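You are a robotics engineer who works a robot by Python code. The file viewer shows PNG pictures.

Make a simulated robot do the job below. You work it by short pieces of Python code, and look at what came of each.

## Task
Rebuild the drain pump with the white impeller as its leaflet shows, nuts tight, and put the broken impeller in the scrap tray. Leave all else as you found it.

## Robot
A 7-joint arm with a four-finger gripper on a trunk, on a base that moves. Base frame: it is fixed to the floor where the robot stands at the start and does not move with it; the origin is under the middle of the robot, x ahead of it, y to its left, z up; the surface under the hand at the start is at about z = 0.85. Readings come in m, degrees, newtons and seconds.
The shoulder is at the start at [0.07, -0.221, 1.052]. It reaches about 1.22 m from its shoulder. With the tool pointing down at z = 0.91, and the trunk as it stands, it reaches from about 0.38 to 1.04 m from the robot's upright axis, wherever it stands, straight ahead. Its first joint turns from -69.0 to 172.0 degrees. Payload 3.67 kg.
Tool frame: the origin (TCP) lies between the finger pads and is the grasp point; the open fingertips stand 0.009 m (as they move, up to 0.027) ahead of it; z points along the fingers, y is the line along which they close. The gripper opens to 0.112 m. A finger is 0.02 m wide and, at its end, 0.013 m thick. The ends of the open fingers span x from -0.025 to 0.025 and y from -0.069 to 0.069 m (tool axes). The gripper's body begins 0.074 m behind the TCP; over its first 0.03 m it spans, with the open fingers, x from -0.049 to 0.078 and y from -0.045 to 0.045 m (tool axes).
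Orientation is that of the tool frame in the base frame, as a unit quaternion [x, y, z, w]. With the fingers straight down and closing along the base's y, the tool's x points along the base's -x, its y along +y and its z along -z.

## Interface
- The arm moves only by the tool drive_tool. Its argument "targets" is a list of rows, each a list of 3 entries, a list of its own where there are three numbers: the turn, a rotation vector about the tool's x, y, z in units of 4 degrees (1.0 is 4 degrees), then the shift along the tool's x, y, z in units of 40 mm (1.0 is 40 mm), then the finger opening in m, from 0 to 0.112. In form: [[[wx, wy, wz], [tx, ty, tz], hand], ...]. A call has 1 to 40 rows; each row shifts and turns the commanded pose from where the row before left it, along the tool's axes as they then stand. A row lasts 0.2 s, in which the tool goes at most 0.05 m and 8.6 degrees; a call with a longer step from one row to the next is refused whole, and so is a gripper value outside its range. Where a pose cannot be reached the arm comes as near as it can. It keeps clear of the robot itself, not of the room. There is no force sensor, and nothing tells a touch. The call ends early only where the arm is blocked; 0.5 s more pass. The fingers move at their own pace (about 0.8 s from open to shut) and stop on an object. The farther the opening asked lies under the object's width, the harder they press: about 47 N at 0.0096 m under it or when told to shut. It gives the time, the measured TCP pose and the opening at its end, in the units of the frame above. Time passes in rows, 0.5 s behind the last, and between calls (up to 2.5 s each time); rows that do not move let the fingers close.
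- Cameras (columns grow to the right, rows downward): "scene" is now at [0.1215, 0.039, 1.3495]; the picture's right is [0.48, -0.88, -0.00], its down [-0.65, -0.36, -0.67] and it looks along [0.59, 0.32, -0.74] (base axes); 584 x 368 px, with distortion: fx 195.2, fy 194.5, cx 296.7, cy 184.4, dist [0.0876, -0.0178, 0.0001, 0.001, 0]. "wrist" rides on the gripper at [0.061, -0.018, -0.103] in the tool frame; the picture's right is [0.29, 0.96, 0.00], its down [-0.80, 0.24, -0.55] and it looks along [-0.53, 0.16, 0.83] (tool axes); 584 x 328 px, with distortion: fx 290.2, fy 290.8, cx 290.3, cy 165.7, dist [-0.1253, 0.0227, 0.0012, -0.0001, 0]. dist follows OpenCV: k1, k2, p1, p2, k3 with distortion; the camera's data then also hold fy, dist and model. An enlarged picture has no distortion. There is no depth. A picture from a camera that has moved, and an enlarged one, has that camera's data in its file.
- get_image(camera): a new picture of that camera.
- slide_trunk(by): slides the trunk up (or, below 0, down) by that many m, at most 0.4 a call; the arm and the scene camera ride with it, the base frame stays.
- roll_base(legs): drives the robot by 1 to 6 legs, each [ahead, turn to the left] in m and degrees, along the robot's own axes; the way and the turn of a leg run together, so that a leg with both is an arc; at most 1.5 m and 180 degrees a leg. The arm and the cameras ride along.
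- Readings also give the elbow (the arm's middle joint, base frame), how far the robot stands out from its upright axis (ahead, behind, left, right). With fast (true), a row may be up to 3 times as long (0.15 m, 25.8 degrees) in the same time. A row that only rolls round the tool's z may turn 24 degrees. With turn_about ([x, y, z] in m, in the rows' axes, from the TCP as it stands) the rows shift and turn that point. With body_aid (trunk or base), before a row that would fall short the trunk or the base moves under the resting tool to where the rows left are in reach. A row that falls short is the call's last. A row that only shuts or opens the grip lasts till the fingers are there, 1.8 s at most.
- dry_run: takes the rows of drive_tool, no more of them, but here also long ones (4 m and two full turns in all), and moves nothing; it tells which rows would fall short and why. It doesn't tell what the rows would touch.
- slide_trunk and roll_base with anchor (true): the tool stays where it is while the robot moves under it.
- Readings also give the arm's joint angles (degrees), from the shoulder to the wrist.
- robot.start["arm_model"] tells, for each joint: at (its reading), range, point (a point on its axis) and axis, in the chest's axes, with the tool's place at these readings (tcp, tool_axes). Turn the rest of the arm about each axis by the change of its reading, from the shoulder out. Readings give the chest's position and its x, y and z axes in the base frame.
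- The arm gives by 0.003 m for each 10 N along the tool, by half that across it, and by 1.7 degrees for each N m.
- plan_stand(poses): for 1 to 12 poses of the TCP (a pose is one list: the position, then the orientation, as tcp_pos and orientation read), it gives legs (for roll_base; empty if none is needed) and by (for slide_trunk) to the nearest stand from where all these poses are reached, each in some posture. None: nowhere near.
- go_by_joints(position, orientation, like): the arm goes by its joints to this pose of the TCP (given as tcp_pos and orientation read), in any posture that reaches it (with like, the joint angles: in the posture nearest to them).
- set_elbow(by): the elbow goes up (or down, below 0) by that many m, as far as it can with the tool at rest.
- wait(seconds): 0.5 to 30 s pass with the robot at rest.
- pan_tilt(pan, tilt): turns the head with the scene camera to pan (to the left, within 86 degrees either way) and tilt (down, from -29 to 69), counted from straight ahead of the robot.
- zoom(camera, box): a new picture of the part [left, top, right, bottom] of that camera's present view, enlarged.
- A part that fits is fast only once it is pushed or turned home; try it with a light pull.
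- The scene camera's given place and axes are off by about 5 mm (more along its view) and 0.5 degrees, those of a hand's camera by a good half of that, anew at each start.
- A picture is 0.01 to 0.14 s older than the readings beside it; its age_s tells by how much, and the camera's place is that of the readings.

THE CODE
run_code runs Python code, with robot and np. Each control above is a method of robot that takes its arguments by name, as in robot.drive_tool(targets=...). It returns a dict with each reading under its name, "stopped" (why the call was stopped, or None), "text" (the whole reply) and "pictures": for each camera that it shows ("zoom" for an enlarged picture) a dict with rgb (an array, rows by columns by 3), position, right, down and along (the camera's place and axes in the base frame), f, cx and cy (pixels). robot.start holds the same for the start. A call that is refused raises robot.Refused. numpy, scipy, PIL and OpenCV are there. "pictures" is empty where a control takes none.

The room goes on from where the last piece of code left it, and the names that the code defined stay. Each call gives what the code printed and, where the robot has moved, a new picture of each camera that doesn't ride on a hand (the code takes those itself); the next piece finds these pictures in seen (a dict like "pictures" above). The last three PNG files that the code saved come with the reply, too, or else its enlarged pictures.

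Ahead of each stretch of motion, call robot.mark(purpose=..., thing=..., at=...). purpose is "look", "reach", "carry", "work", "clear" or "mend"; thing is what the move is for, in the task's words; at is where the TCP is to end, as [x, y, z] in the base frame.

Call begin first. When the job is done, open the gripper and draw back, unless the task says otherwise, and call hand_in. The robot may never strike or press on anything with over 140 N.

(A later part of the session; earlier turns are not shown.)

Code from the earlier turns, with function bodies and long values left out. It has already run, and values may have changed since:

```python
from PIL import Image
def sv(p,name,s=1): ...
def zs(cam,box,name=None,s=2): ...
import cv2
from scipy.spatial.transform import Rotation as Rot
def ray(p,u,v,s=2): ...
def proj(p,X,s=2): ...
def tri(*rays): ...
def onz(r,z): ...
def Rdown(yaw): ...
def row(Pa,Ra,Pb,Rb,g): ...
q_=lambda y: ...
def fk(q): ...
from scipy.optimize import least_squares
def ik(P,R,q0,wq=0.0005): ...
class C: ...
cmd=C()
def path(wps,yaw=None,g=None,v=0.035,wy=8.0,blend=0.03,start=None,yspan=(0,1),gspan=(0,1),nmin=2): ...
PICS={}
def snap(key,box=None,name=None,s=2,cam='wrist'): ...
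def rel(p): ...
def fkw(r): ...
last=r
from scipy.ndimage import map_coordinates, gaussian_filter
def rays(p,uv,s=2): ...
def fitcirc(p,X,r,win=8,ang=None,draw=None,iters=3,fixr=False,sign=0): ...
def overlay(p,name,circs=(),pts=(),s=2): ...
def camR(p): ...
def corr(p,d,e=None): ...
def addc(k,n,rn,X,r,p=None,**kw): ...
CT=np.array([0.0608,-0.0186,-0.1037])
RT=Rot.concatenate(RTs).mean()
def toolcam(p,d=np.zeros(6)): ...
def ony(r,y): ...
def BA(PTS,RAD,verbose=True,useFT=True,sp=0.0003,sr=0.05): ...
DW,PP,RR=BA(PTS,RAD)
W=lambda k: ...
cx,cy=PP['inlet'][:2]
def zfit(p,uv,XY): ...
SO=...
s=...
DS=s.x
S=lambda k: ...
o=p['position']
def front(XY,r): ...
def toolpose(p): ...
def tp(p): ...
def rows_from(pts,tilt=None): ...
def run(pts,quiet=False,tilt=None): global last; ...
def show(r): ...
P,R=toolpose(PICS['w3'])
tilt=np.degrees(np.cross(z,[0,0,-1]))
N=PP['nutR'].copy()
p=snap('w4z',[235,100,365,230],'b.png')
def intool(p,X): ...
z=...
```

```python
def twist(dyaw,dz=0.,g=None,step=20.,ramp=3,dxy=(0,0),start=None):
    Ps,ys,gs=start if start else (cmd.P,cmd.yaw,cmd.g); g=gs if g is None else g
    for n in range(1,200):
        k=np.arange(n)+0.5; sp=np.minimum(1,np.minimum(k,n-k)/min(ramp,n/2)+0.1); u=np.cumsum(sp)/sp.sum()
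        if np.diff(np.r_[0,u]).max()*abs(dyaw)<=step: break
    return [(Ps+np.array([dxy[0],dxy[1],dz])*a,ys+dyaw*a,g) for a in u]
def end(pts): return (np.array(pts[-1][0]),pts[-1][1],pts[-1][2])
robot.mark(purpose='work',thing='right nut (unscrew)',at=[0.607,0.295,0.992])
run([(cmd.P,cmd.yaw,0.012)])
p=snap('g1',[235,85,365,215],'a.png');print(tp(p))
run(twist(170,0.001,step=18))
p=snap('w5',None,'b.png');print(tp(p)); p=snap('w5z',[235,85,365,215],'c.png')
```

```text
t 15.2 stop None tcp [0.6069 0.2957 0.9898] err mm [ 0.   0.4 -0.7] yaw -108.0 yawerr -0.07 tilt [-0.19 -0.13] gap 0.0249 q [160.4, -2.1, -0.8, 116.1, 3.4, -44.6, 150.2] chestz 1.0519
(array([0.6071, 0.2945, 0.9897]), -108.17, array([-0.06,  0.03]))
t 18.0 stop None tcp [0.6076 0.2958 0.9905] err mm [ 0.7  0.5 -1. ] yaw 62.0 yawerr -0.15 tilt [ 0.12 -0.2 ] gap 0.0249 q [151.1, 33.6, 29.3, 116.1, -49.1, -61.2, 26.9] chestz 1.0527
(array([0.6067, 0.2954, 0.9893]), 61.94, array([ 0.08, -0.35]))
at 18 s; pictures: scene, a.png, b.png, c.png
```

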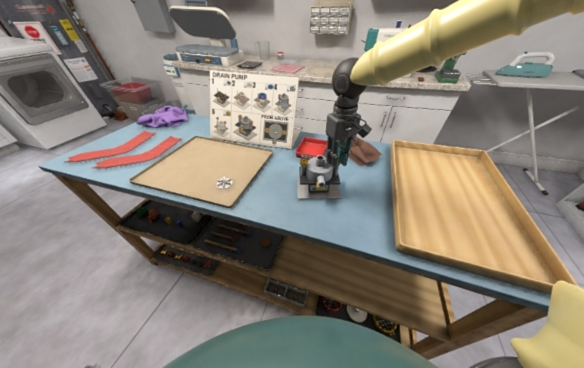

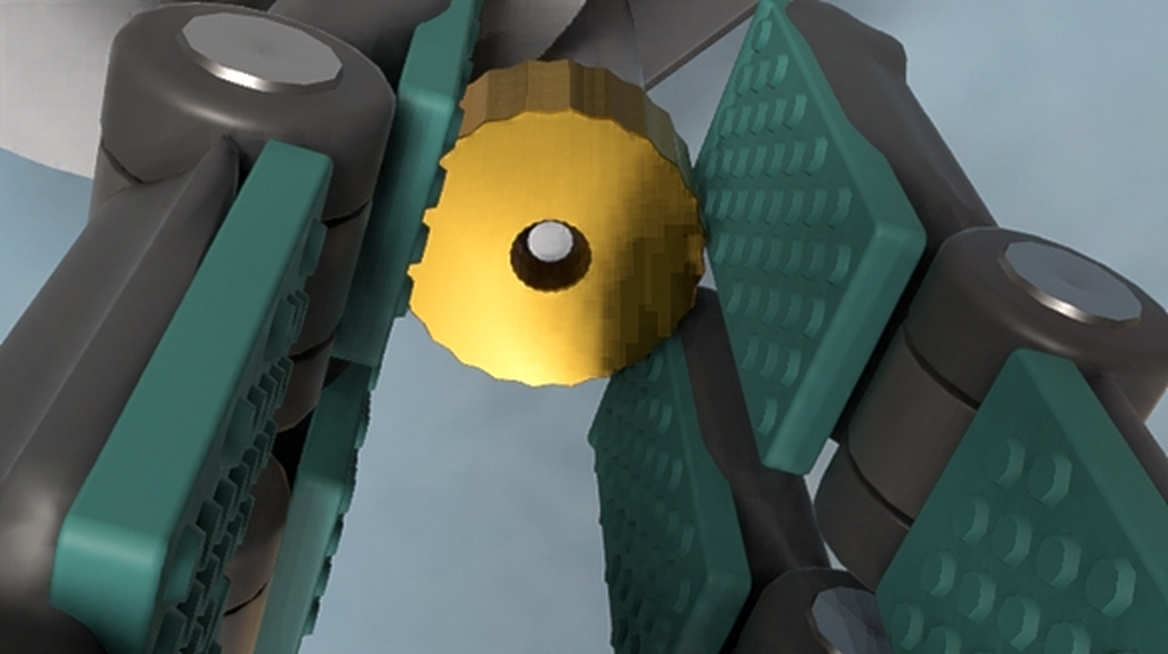

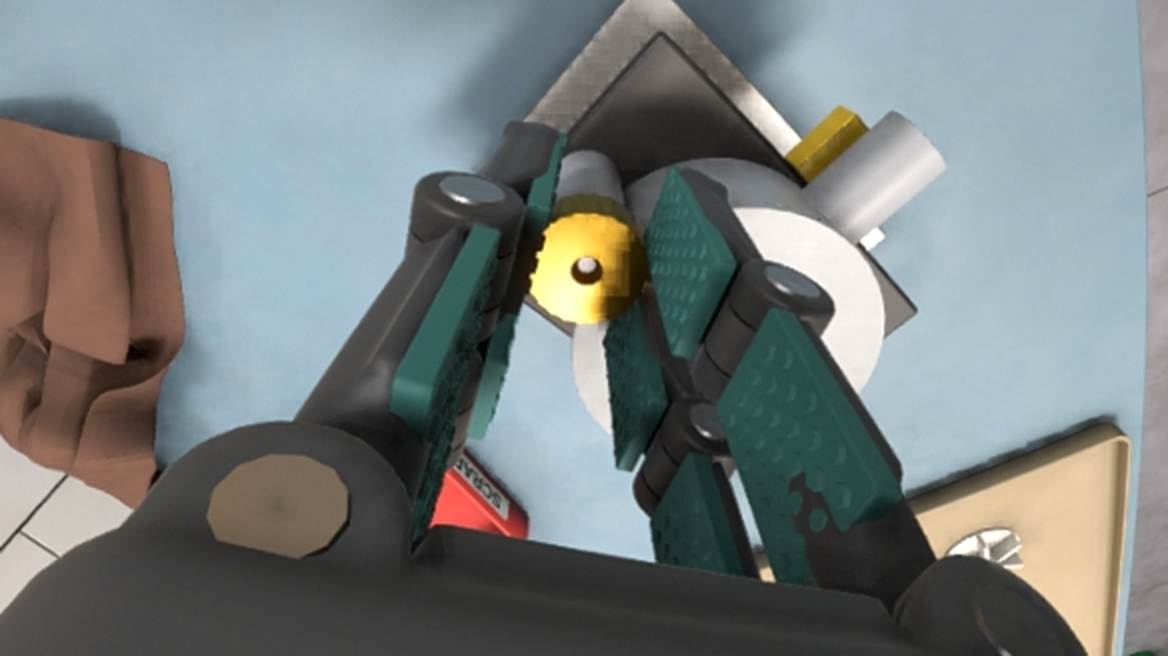

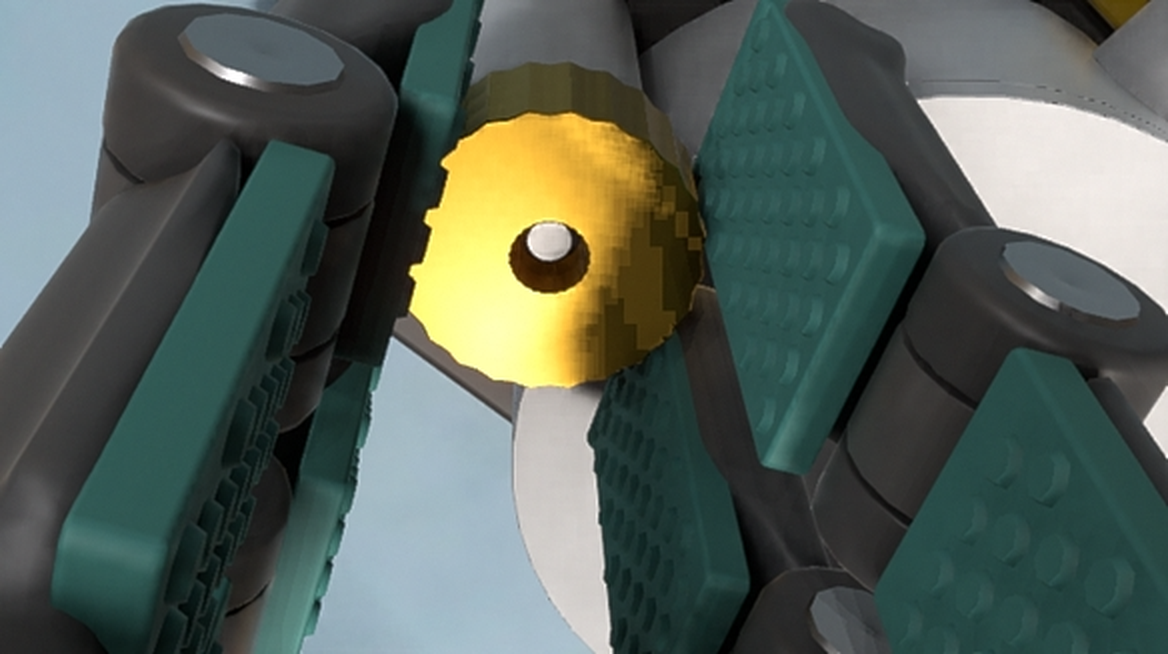

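```python
def crop(p,box,name,k=8):
    im=Image.fromarray(p['rgb']).crop(box); return im.resize((im.width*k,im.height*k),Image.BICUBIC)
def side(ims,name):
    Wd=sum(i.width for i in ims);H=max(i.height for i in ims);o=Image.new('RGB',(Wd,H));x=0
    for i in ims: o.paste(i,(x,0));x+=i.width
    o.save(name)
side([crop(PICS[k],(240,95,310,160),None) for k in ('g1','w5z')],'a.png')
def stud(k,uvh=(550,257),uvs=(550,241)):
    p=toolcam(PICS[k],DW)
    # flip to use horizontal-circle fit in tool frame
    h=fitcirc(p,onz(ray(p,*uvh),0.0157),0.0035,win=8,ang=[(60,300)])
    s=fitcirc(p,onz(ray(p,*uvs),0.0157),0.002,win=8,ang=[(60,300)])
    X=zfit(p,s[4],h[0][:2])
    return h[0]*1000,round(h[1]*1000,2),round(s[1]*1000,2),'depth mm',round((X[2]-0.0157)*1000,2),(X[:2]-h[0][:2])*1000
for k in ('g1','w5z'): print(k,stud(k))
print(last['text'])
```

```text
g1 (array([-0.335 ,  0.2415, 15.7   ]), np.float64(3.65), np.float64(1.99), 'depth mm', np.float64(2.9), array([-0.008 , -0.0251]))
w5z (array([-0.5333,  0.211 , 15.7   ]), np.float64(3.63), np.float64(1.98), 'depth mm', np.float64(3.4), array([-0.001 , -0.0032]))
t: 18.0
tcp_pos: [0.6076, 0.2958, 0.9905]
orientation: [-0.514, 0.858, -0.002, 0.0]
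finger_gap: 0.0249
joint angles: [151.1, 33.6, 29.3, 116.1, -49.1, -61.2, 26.9]
elbow: [0.5697, -0.1334, 1.4264]
joints allow a turn about the tool's z of: [210.0, -210.0]
trunk travel left (down, up): [-0.5, 0.34]
robot x, y, heading: [-0.0005, -0.0028, 44.2]
stands out: [0.708, 0.28, 0.3, 0.589]
chest position: [0.0003, -0.0009, 1.0527]
chest axes: [[0.7128, 0.7014, -0.0002], [-0.7014, 0.7128, 0.0005], [0.0005, -0.0002, 1.0]]
head pan, tilt: [-7.9, 42.0]
at 18 s; pictures: a.png
```

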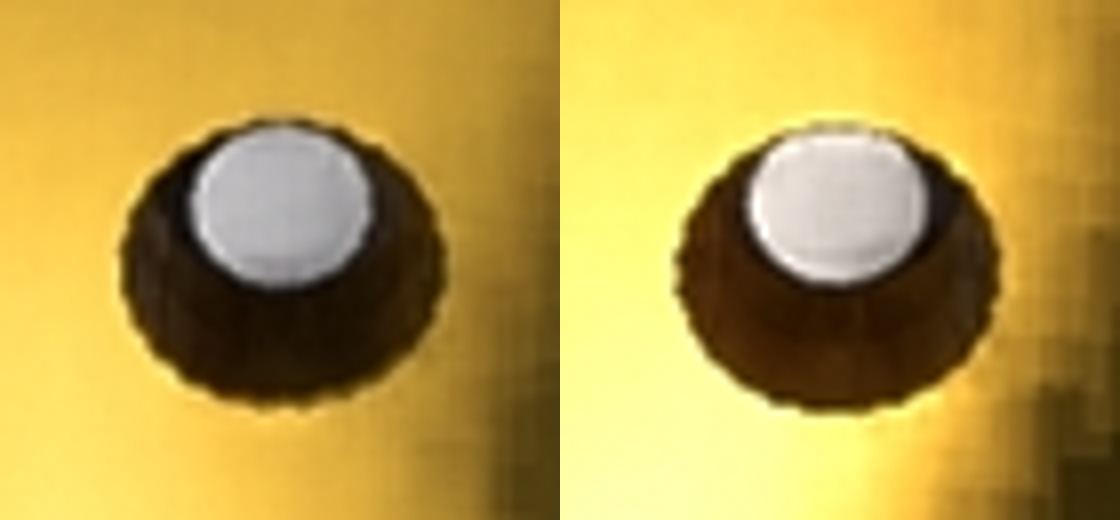

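```python
pts=twist(255-cmd.yaw,0.0005,step=22,ramp=2)
print(robot.dry_run(targets=rows_from(pts))['text'])
run(pts)
p=snap('w6z',[235,85,365,215],'a.png');print(tp(p)); print(stud('w6z',uvs=(549,238))); snap('w6',None,'b.png'); print(last['text'])
```

```text
every row is in reach
t 20.5 stop None tcp [0.6086 0.2951 0.9913] err mm [ 1.7 -0.2 -0.7] yaw 255.0 yawerr -0.21 tilt [ 0.3 -0.2] gap 0.0249 q [130.9, 49.7, 58.6, 116.2, -66.7, -81.2, -152.9] chestz 1.0524
(array([0.608 , 0.2948, 0.9907]), -105.09, array([ 0.31, -0.03]))
(array([-0.586 ,  0.2818, 15.7   ]), np.float64(3.64), np.float64(1.96), 'depth mm', np.float64(3.94), array([-0.0116, -0.0364]))
t: 20.5
tcp_pos: [0.6086, 0.2951, 0.9913]
orientation: [0.794, 0.607, 0.001, 0.003]
finger_gap: 0.0249
joint angles: [130.9, 49.7, 58.6, 116.2, -66.7, -81.2, -152.9]
elbow: [0.6754, -0.1772, 1.273]
joints allow a turn about the tool's z of: [360.0, -20.0]
trunk travel left (down, up): [-0.5, 0.34]
robot x, y, heading: [-0.0005, -0.0028, 44.2]
stands out: [0.706, 0.28, 0.3, 0.691]
chest position: [0.0008, 0.0, 1.0524]
chest axes: [[0.7127, 0.7015, -0.0004], [-0.7015, 0.7127, 0.0008], [0.0008, -0.0002, 1.0]]
head pan, tilt: [-7.9, 42.0]
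at 20 s; pictures: scene, a.png, b.png
```

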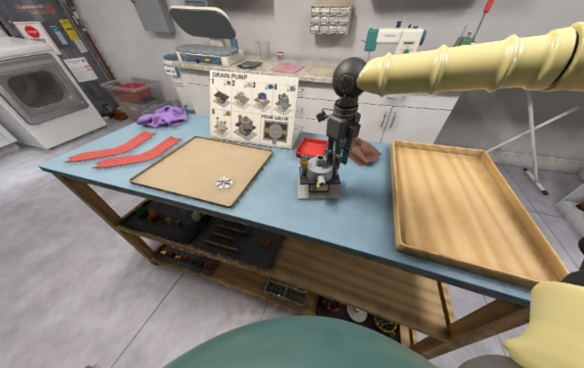

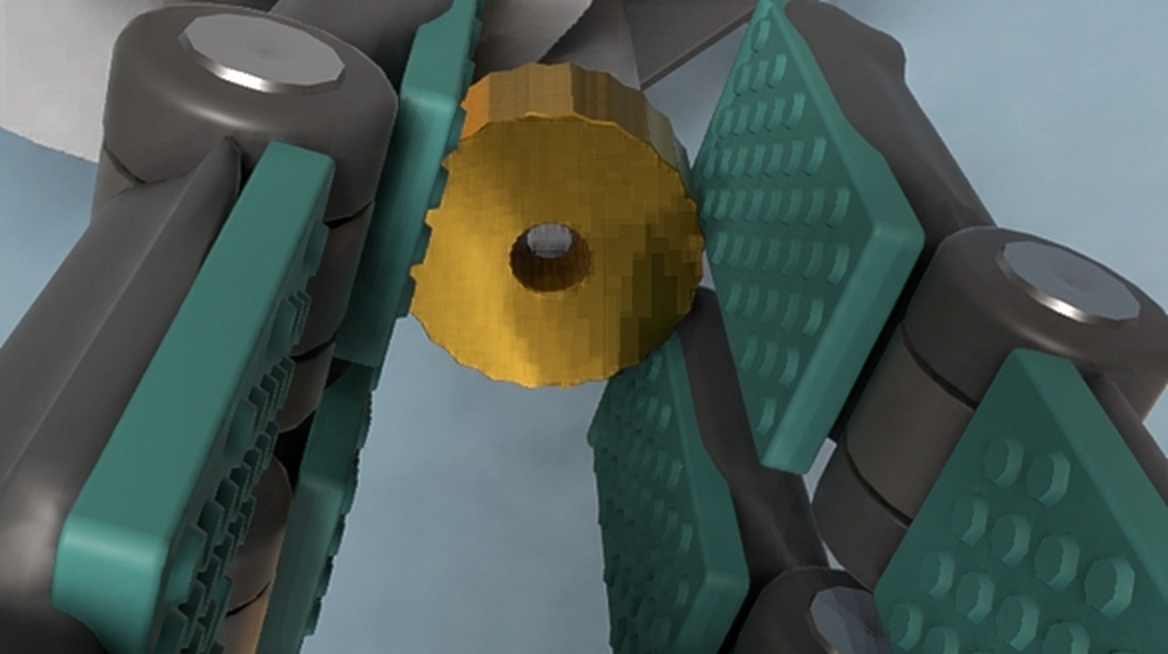

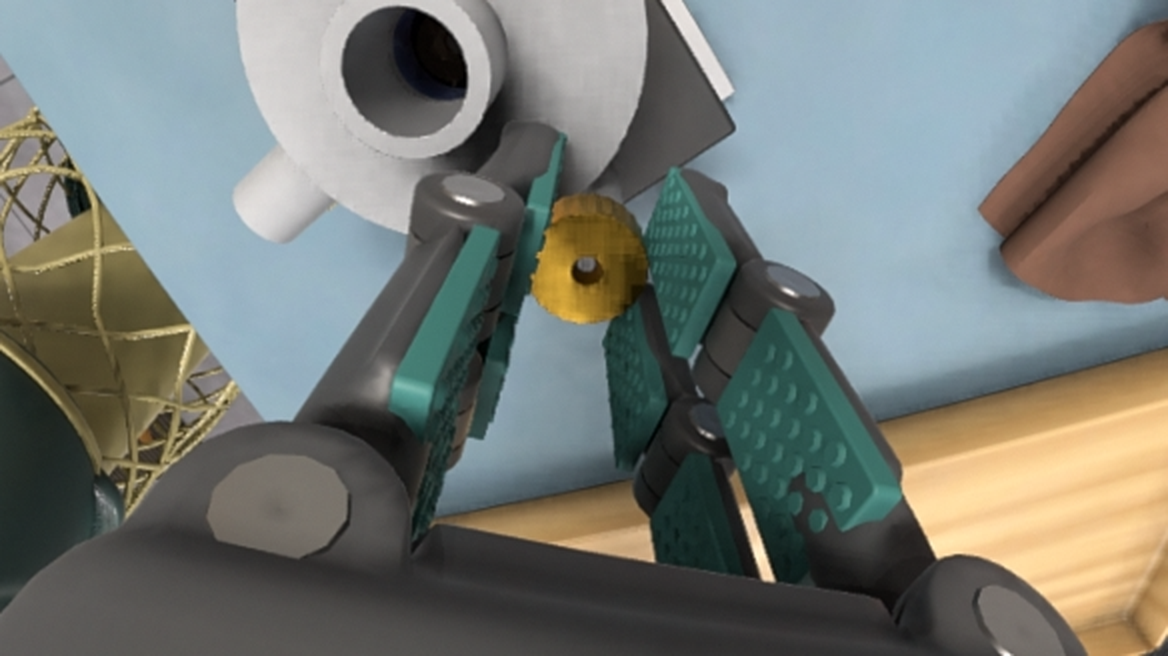

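```python
print('inlet seen',fitcirc(W('w6'),PP['inlet'],0.011,win=10)[:2])
turned={'R':363.}
def back_and_grip(y0,dz,gopen=0.0325,gclose=0.012):
    pts=[(cmd.P+[0,0,dz*0.5],cmd.yaw,gopen),(cmd.P+[0,0,dz],cmd.yaw,gopen)]
    pts+=twist(y0-cmd.yaw,0,step=23.5,ramp=2,start=end(pts))
    return pts
pts=back_and_grip(-120,-0.0005)
print(robot.dry_run(targets=rows_from(pts))['text'])
run(pts)
p=snap('w7z',[235,85,365,215],'a.png');print(tp(p)); print(stud('w7z',uvs=(549,238))); snap('w7',None,'b.png')
print('inlet seen',fitcirc(W('w7'),PP['inlet'],0.011,win=10)[:2])
```

```text
inlet seen (array([0.5747, 0.3374, 0.985 ]), np.float64(0.011116269642296839))
every row is in reach
t 25.2 stop None tcp [0.6063 0.2961 0.9912] err mm [-0.6  0.8 -0.3] yaw -120.0 yawerr -0.25 tilt [ 0.27 -0.24] gap 0.0323 q [160.4, -6.4, -3.6, 116.1, 9.8, -44.9, 156.7] chestz 1.0523
(array([0.6075, 0.2959, 0.9911]), -120.35, array([ 0.24, -0.12]))
(array([-1.6221,  1.4311, 15.7   ]), np.float64(2.75), np.float64(1.37), 'depth mm', np.float64(5.07), array([-0.0903, -0.2753]))
inlet seen (array([0.5756, 0.3372, 0.985 ]), np.float64(0.011052535204119907))
at 25 s; pictures: scene, a.png, b.png
```

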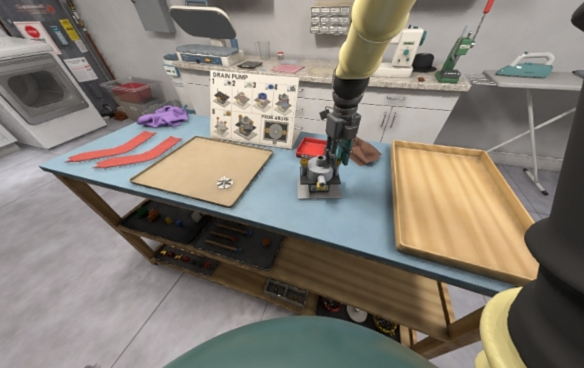

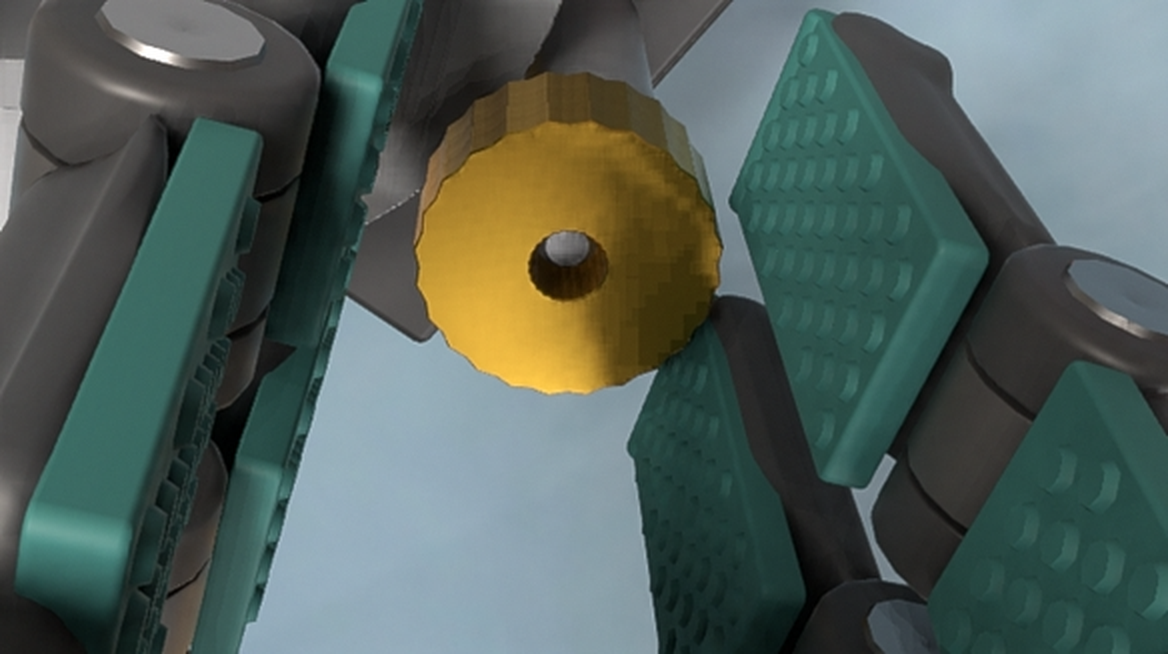

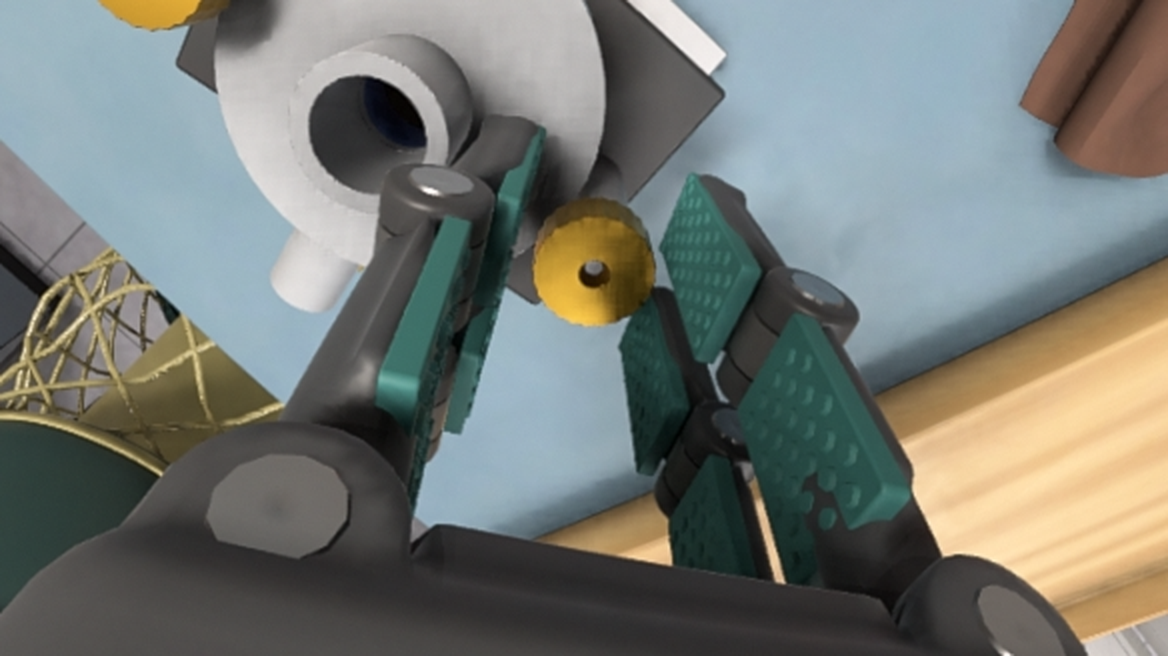

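```python
p=snap('s7',[295,120,365,200],'a.png',cam='scene')
def shift(a,b,box):
    A=cv2.cvtColor(a['rgb'],cv2.COLOR_RGB2GRAY).astype(np.float32);B=cv2.cvtColor(b['rgb'],cv2.COLOR_RGB2GRAY).astype(np.float32)
    x0,y0,x1,y1=[v//2 for v in box]; T=A[y0:y1,x0:x1]; m=12
    res=cv2.matchTemplate(B[max(0,y0-m):y1+m,max(0,x0-m):x1+m],T,cv2.TM_CCOEFF_NORMED); j,i=np.unravel_index(res.argmax(),res.shape)
    def sub(a,b,c): return (a-c)/(2*(a-2*b+c))
    try: dx=sub(*res[j,i-1:i+2]);dy=sub(*res[j-1:j+2,i])
    except Exception: dx=dy=0
    return np.array([i+dx+max(0,x0-m)-x0,j+dy+max(0,y0-m)-y0])*2,round(float(res.max()),2)
BOX=dict(baseFL=(250,690,320,740),baseFR=(650,690,720,740),plateFL=(280,560,330,610),nutL=(290,340,390,430),scrap=(260,270,330,350),leaf=(130,80,200,150),cloth=(830,380,930,440))
for k in ('s3','s7'):
    print(k,PICS[k]['cx'],PICS[k]['cy'],PICS[k]['position']-PICS['s4']['position'])
    for n,b in BOX.items(): print('  ',n,shift(PICS['s4'],PICS[k],b))
```

```text
s3 138.3 299.0 [ 0.     -0.0001  0.0008]
   baseFL (array([0.068, 1.438]), 0.99)
   baseFR (array([-0.4388,  1.2297]), 0.96)
   plateFL (array([0.1223, 1.5729]), 1.0)
   nutL (array([-0.0146,  1.7983]), 0.99)
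   scrap (array([0.2459, 1.5728]), 0.99)
   leaf (array([0.1553, 1.7543]), 1.0)
   cloth (array([-0.3182,  1.5384]), 1.0)
s7 138.3 299.0 [ 0.0001 -0.0005  0.0009]
   baseFL (array([8, 4]), 0.98)
   baseFR (array([7.6399, 0.4734]), 0.98)
   plateFL (array([8.3148, 3.7933]), 1.0)
   nutL (array([6.8501, 3.2746]), 0.95)
   scrap (array([0.957 , 1.6923]), 0.98)
   leaf (array([1.3637, 1.5754]), 0.98)
   cloth (array([0.4554, 2.0201]), 1.0)
at 25 s; pictures: a.png
```

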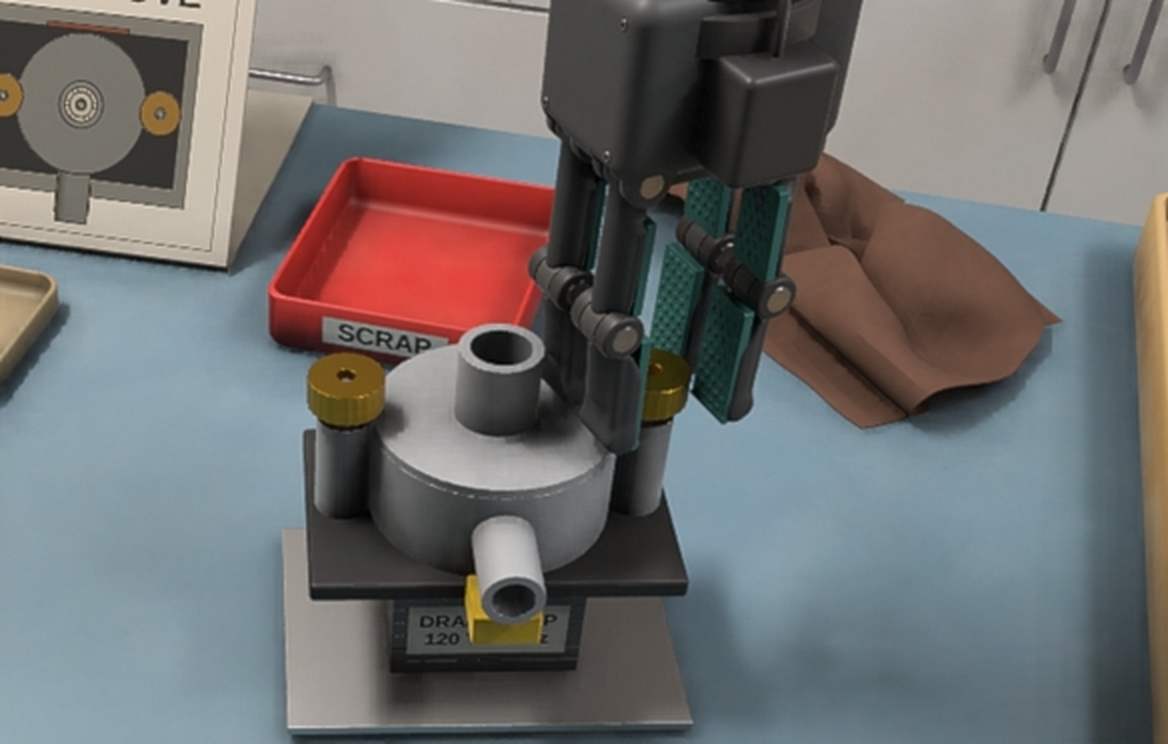

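```python
def search(p,X,radii,rng=0.004,st=0.00025):
    img=gaussian_filter(p['rgb'].astype(float),(1.0,1.0,0)); a=np.radians(np.arange(0,360,7.5)); c=np.c_[np.cos(a),np.sin(a),0*a]; X=np.array(X,float)
    g=np.arange(-rng,rng+1e-9,st); G=np.array([[x,y,0] for x in g for y in g]); sc=np.zeros(len(G)); px=np.linalg.norm(X-p['position'])/p['f']
    for r in radii:
        v=[]
        for rr in (r-1.5*px,r+1.5*px):
            u=proj(p,(X+G[:,None,:]+rr*c[None]).reshape(-1,3),1)
            v.append(np.array([map_coordinates(img[:,:,k],[u[:,1],u[:,0]],order=1,mode='nearest') for k in range(3)]))
        sc+=np.sqrt(np.linalg.norm(v[0]-v[1],axis=0)).reshape(len(G),-1).mean(1)
    return X+G[sc.argmax()]
NB=[235,85,365,215]
def nut_tool(k,zt,rng=0.004,guess=(0,0)):
    """nut top centre in tool frame given its height zt in the tool frame, and depth of the stud tip"""
    p=toolcam(PICS[k],DW); X=search(p,[guess[0],guess[1],zt],[0.00365,0.01375],rng)
    h=fitcirc(p,X,0.00365,win=5,ang=[(60,300)],fixr=True)
    return h[0]
def depth(k,X):
    p=toolcam(PICS[k],DW); img=gaussian_filter(p['rgb'].astype(float),(0.7,0.7,0)); a=np.radians(np.arange(120,241,6.)); c=np.c_[np.cos(a),np.sin(a),0*a]; out=[]
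    ds=np.arange(0.002,0.0125,0.00005)
    for d in ds:
        v=[]
        for rr in (0.0018,0.0022):
            u=proj(p,X+[0,0,d]+rr*c,1); v.append(map_coordinates(img[:,:,2],[u[:,1],u[:,0]],order=1))
        out.append((v[0]-v[1]).mean())
    return round(ds[np.argmax(out)]*1000,2),round(max(out),1)
for k in ('g1','w5z','w6z','w7z'):
    X=nut_tool(k,0.0157); print(k,X*1000,depth(k,X))
X=nut_tool('w7z',0.9911-0.975); d=Rdown(cmd.yaw).apply([X[0]+0.0004,X[1]-0.0002,0]); print(X,d)
def stroke(dxy,y1=250,pull=0.001,step=16,g=0.012):
    P=cmd.P+[dxy[0],dxy[1],0]
    pts=[(P,cmd.yaw,cmd.g)] if np.hypot(*dxy[:2])>0.0004 else []
    if not pts: P=cmd.P.copy()
    pts+=[(P,cmd.yaw,g)]
    tw=twist(y1-cmd.yaw,(y1-cmd.yaw)/360*0.001,step=step,ramp=3,start=end(pts))
    tw=[(p+[0,0,pull*min(1,(i+1)/4)],y,g_) for i,(p,y,g_) in enumerate(tw)]
    return pts+tw
y0=cmd.yaw
run(stroke(d[:2]))
turned['R']+=cmd.yaw-y0
p=snap('w8z',NB,'a.png');print(tp(p)); X=nut_tool('w8z',0.016);print(X*1000,depth('w8z',X)); snap('w8',None,'b.png')
p=snap('s8',[295,120,365,200],'c.png',cam='scene')
for n,b in BOX.items(): print('  ',n,shift(PICS['s4'],PICS['s8'],b))
```

```text
g1 [-0.3346  0.2424 15.7   ] (np.float64(2.8), np.float64(110.7))
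w5z [-0.5182  0.2109 15.7   ] (np.float64(3.2), np.float64(138.4))
w6z [-0.5589  0.2767 15.7   ] (np.float64(3.75), np.float64(33.3))
w7z [-0.8058  2.078  15.7   ] (np.float64(3.75), np.float64(45.0))
[-0.001   0.0022  0.0161] [ 0.0014 -0.0015  0.    ]
t 31.3 stop None tcp [0.6094 0.2944 0.9912] err mm [ 1.2  0.6 -2.3] yaw 250.0 yawerr 0.21 tilt [0.09 0.07] gap 0.0258 q [133.0, 49.2, 56.1, 116.1, -65.6, -79.8, -149.2] chestz 1.0523
(array([0.611 , 0.2925, 0.9915]), -109.86, array([0.19, 0.07]))
[-0.0614  0.2885 16.    ] (np.float64(4.85), np.float64(35.3))
   baseFL (array([14,  4]), 0.89)
   baseFR (array([14.1444, -1.89  ]), 0.96)
   plateFL (array([14.6539,  5.5579]), 0.99)
   nutL (array([10.6258,  4.1556]), 0.96)
   scrap (array([-1.5392,  1.576 ]), 0.99)
   leaf (array([-1.5275,  2.0517]), 0.99)
   cloth (array([-1.8163,  1.1913]), 0.99)
at 31 s; pictures: scene, a.png, b.png, c.png
```

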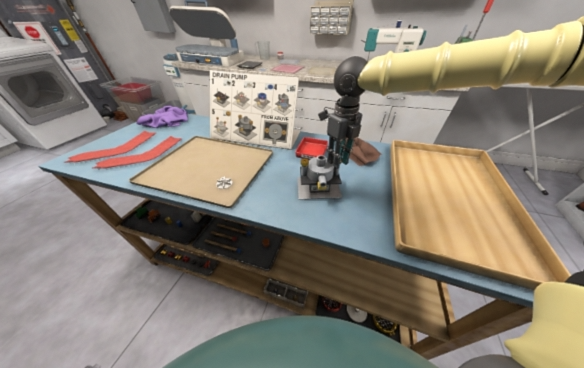

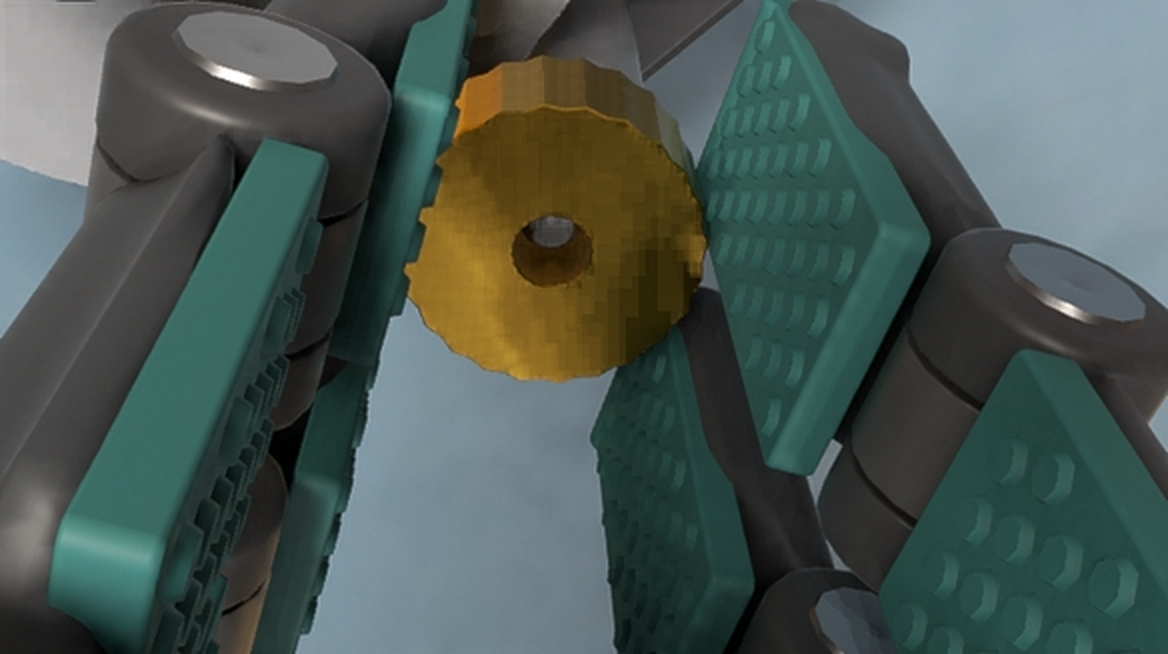

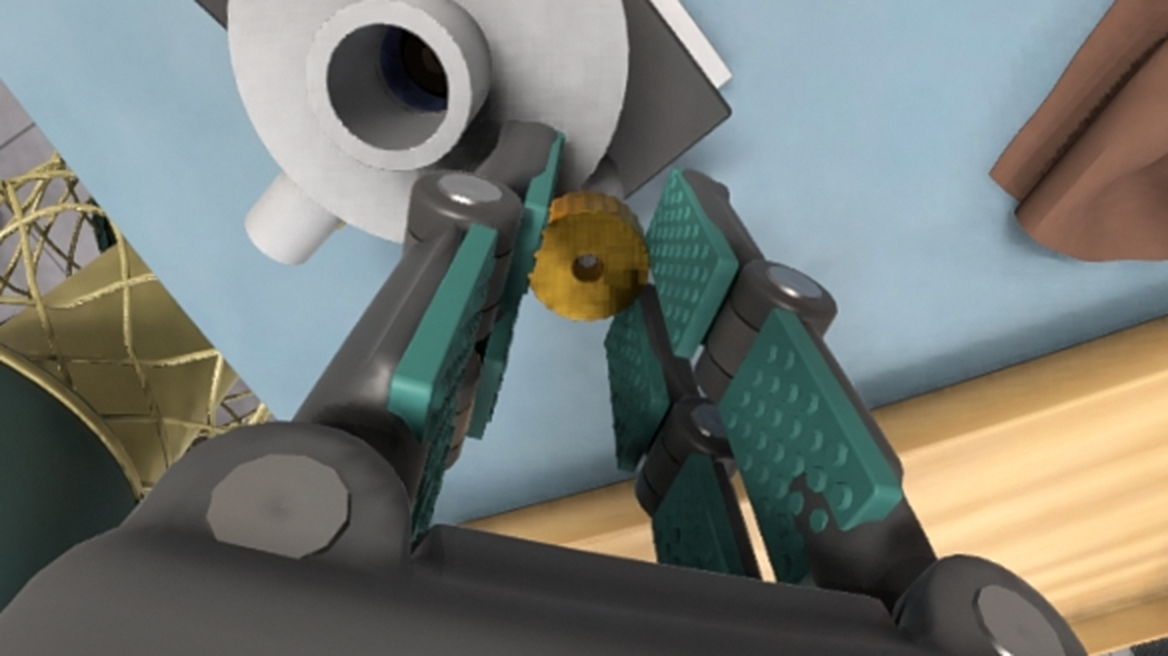

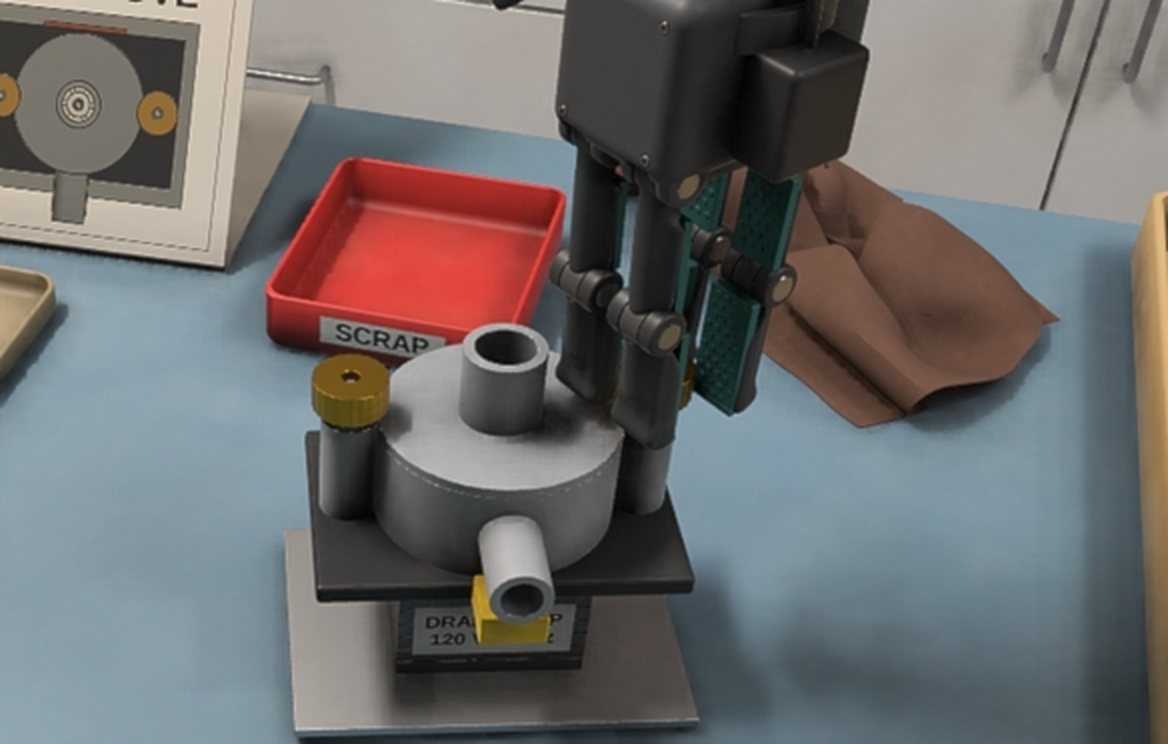

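```python
def rollback(y0,dz,dxy=(0,0),lift=0.025,gopen=0.033,gend=0.036,step=23.5):
    pts=[(cmd.P.copy(),cmd.yaw,gopen)]
    tw=twist(y0-cmd.yaw,dz,step=step,ramp=4,dxy=dxy,start=end(pts)); n=len(tw)
    up=[0.3,0.75,1.0]; dn=[0.85,0.5,0.15,0.0]
    for i,(p,y,g) in enumerate(tw):
        h=up[i] if i<3 else (dn[i-(n-4)] if i>=n-4 else 1.0)
        pts.append((p+[0,0,lift*h],y,gopen if i<4 else gend))
    return pts
pts=rollback(-138,-0.0012,dxy=(0.0015,-0.002))
print(robot.dry_run(targets=rows_from(pts))['text'])
run(pts)
p=snap('w9z',NB,'a.png');print(tp(p)); X=nut_tool('w9z',tp(p)[0][2]-0.976);print(X*1000,depth('w9z',X), Rdown(cmd.yaw).apply([X[0],X[1],0])); snap('w9',None,'b.png')
p=snap('s9',[295,120,365,200],None,cam='scene')
for n,b in BOX.items(): print('  ',n,shift(PICS['s8'],PICS['s9'],b))
```

```text
every row is in reach
Traceback (most recent call last):
  File "code25", line 11, in <module>
    run(pts)
    ~~~^^^^^
  File "code17", line 18, in run
    r=robot.drive_tool(targets=rows_from(ch,tilt if i==0 else None)); last=r
Refused: row 3 steps farther than a row can; nothing moved
at 31 s; pictures: scene
```

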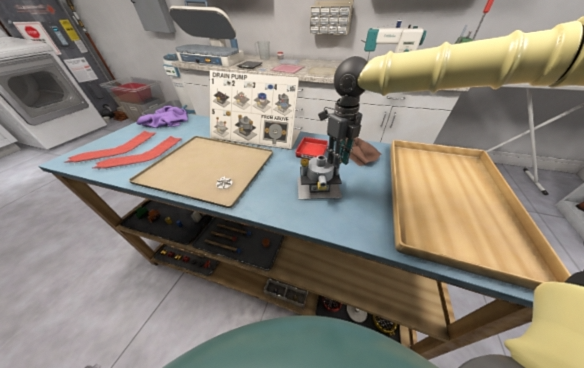

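```python
def rollback(y0,dz,dxy=(0,0),lift=0.025,gopen=0.033,gend=0.036,step=23.5):
    P=cmd.P.copy(); s=np.sign(y0-cmd.yaw); y=cmd.yaw; Z=np.array([0,0,1.]); D=np.array([dxy[0],dxy[1],dz])
    pts=[(P,y,gopen),(P+Z*lift*0.4,y+s*3,gopen),(P+Z*lift,y+s*11,gopen)]
    ya=y+s*11; yb=y0-s*13; n=int(np.ceil((abs(yb-ya)-32)/step)); st=[16]+[(abs(yb-ya)-32)/n]*n+[16]
    for a in np.cumsum(st): pts.append((P+Z*lift,ya+s*a,gend))
    pts+=[(P+D+Z*lift*0.8,y0-s*4.5,gend),(P+D+Z*lift*0.3,y0,gend),(P+D,y0,gend)]
    return pts
pts=rollback(-138,-0.0012,dxy=(0.0015,-0.002))
run(pts)
p=snap('w9z',NB,'a.png');print(tp(p)); X=nut_tool('w9z',tp(p)[0][2]-0.976);print(X*1000,depth('w9z',X), Rdown(cmd.yaw).apply([X[0],X[1],0])); snap('w9',None,'b.png')
p=snap('s9',[295,120,365,200],None,cam='scene')
for n,b in BOX.items(): print('  ',n,shift(PICS['s8'],PICS['s9'],b))
```

```text
t 36.6 stop None tcp [0.6099 0.2929 0.9905] err mm [ 0.2  1.1 -1.8] yaw -138.0 yawerr 0.09 tilt [-0.07 -0.15] gap 0.036 q [159.7, -12.1, -8.4, 116.1, 19.6, -46.8, 164.8] chestz 1.0518
(array([0.6102, 0.2911, 0.9917]), -137.8, array([ 0.03, -0.13]))
[ 0.1236 -0.3533 15.7105] (np.float64(5.05), np.float64(29.2)) [-0.0001  0.0003  0.    ]
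   baseFL (array([ 1.7888, -0.4112]), 0.98)
   baseFR (array([ 1.0466, -0.5449]), 0.93)
   plateFL (array([ 1.7847, -0.8945]), 0.99)
   nutL (array([ 1.9565, -0.7508]), 0.98)
   scrap (array([ 1.7302, -0.5799]), 0.98)
   leaf (array([ 1.5333, -1.2782]), 0.98)
   cloth (array([ 1.6667, -0.329 ]), 1.0)
at 37 s; pictures: scene, a.png, b.png
```

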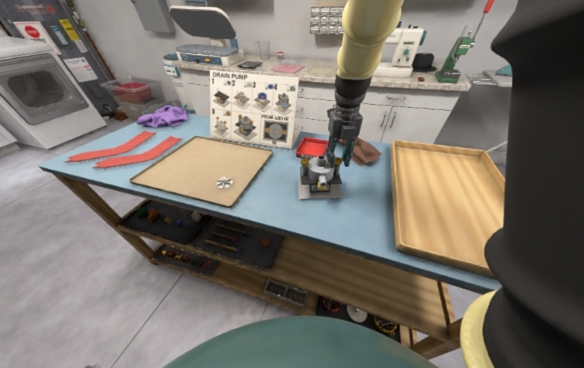

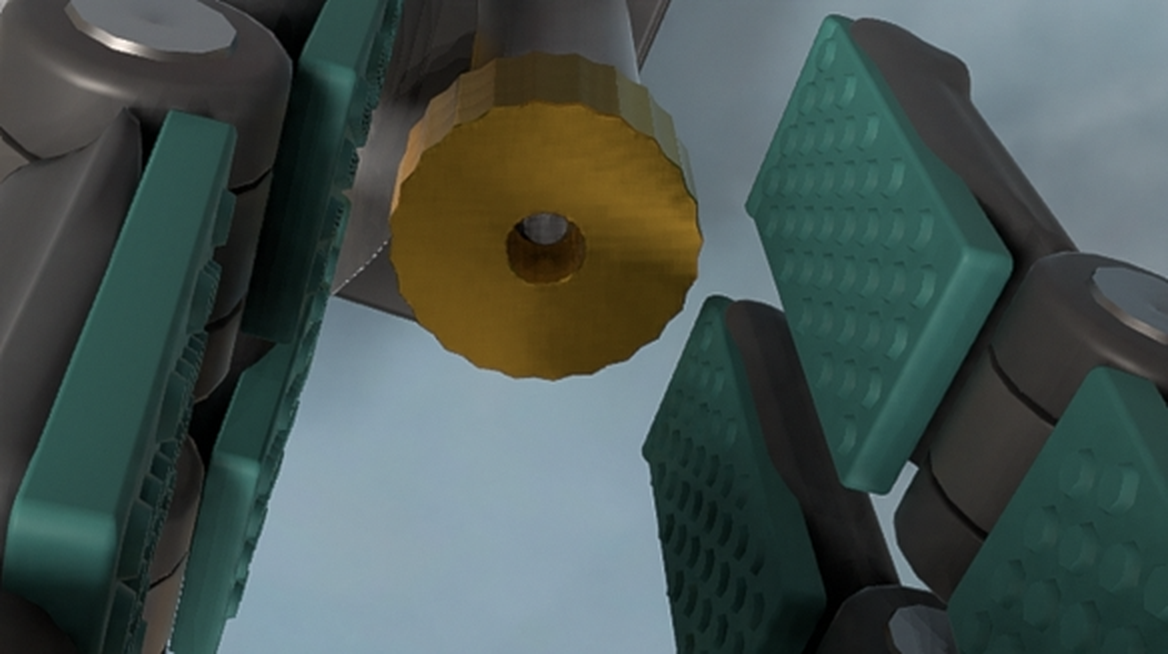

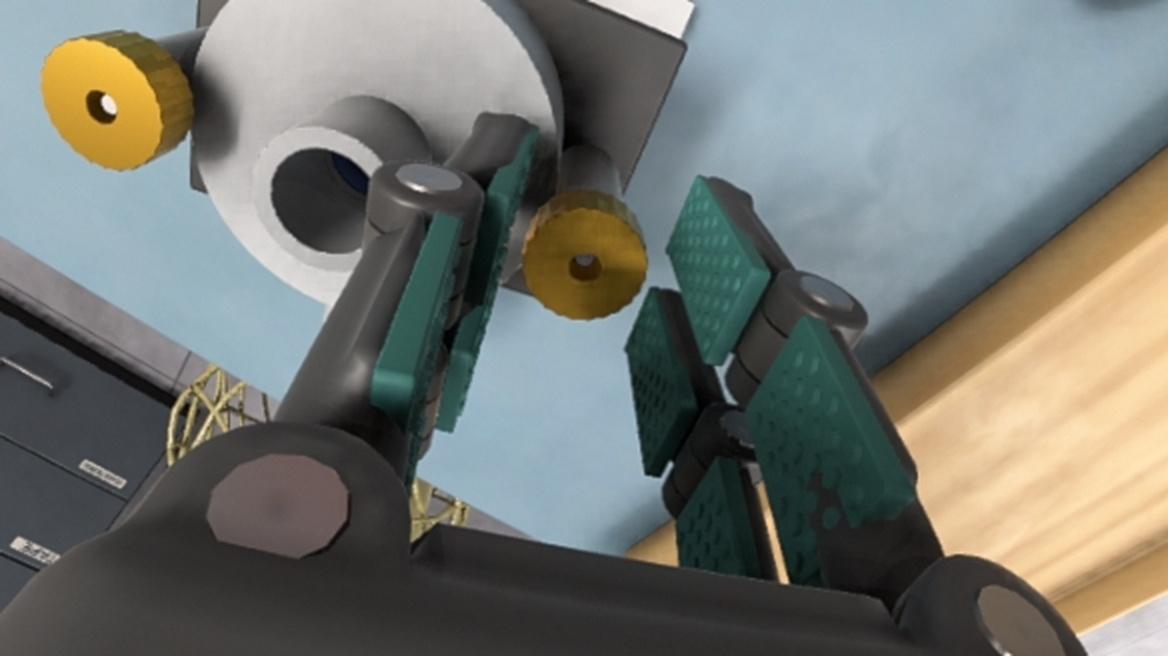

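```python
DR=np.array([-0.0015,0.002])
def stroke(dxy,y1=237,pull=0.0012,step=18,g=0.012,drift=None,pitch=0.001):
    drift=DR if drift is None else drift
    P=cmd.P+[dxy[0],dxy[1],0]
    pts=[(P,cmd.yaw,cmd.g)] if np.hypot(*dxy[:2])>0.0005 else []
    if not pts: P=cmd.P.copy()
    pts+=[(P,cmd.yaw,g)]
    tw=twist(y1-cmd.yaw,(y1-cmd.yaw)/360*pitch,step=step,ramp=3,start=end(pts),dxy=drift)
    tw[-1]=(tw[-1][0]+[0,0,pull],tw[-1][1],tw[-1][2])
    return pts+tw
def pumpshift(k,ref='s4'):
    BB=dict(baseFL=(262,690,330,734),baseFR=(650,690,720,734),leaf=(130,80,200,150),cloth=(830,380,930,440))
    out={}
    for n,b in BB.items():
        A=cv2.cvtColor(PICS[ref]['rgb'],cv2.COLOR_RGB2GRAY).astype(np.float32);B=cv2.cvtColor(PICS[k]['rgb'],cv2.COLOR_RGB2GRAY).astype(np.float32)
        out[n]=shift(PICS[ref],PICS[k],b)[0]
    bg=(out['leaf']+out['cloth'])/2
    return 'pump px',(out['baseFL']-bg).round(1),(out['baseFR']-bg).round(1)
SB=[295,120,365,200]
y0=cmd.yaw
run(stroke((0,0)))
turned['R']+=cmd.yaw-y0
p=snap('w10z',NB,'a.png');print(tp(p)); X=nut_tool('w10z',0.0157);print(turned,X*1000,depth('w10z',X))
snap('s10',SB,'c.png',cam='scene');print(pumpshift('s10','s9'))
```

```text
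t 42.3 stop None tcp [0.6106 0.2914 0.9932] err mm [ 2.4 -2.4 -1.4] yaw 237.0 yawerr 0.23 tilt [0.36 0.06] gap 0.0247 q [134.6, 48.5, 54.1, 116.2, -64.8, -78.7, -136.7] chestz 1.0519
(array([0.6098, 0.2921, 0.9926]), -122.76, array([ 0.21, -0.07]))
{'R': 1108.0} [-0.8639  0.3646 15.7   ] (np.float64(6.3), np.float64(14.8))
('pump px', array([-1.2, -0.6]), array([-0.3,  2.2]))
at 42 s; pictures: scene, a.png, c.png
```

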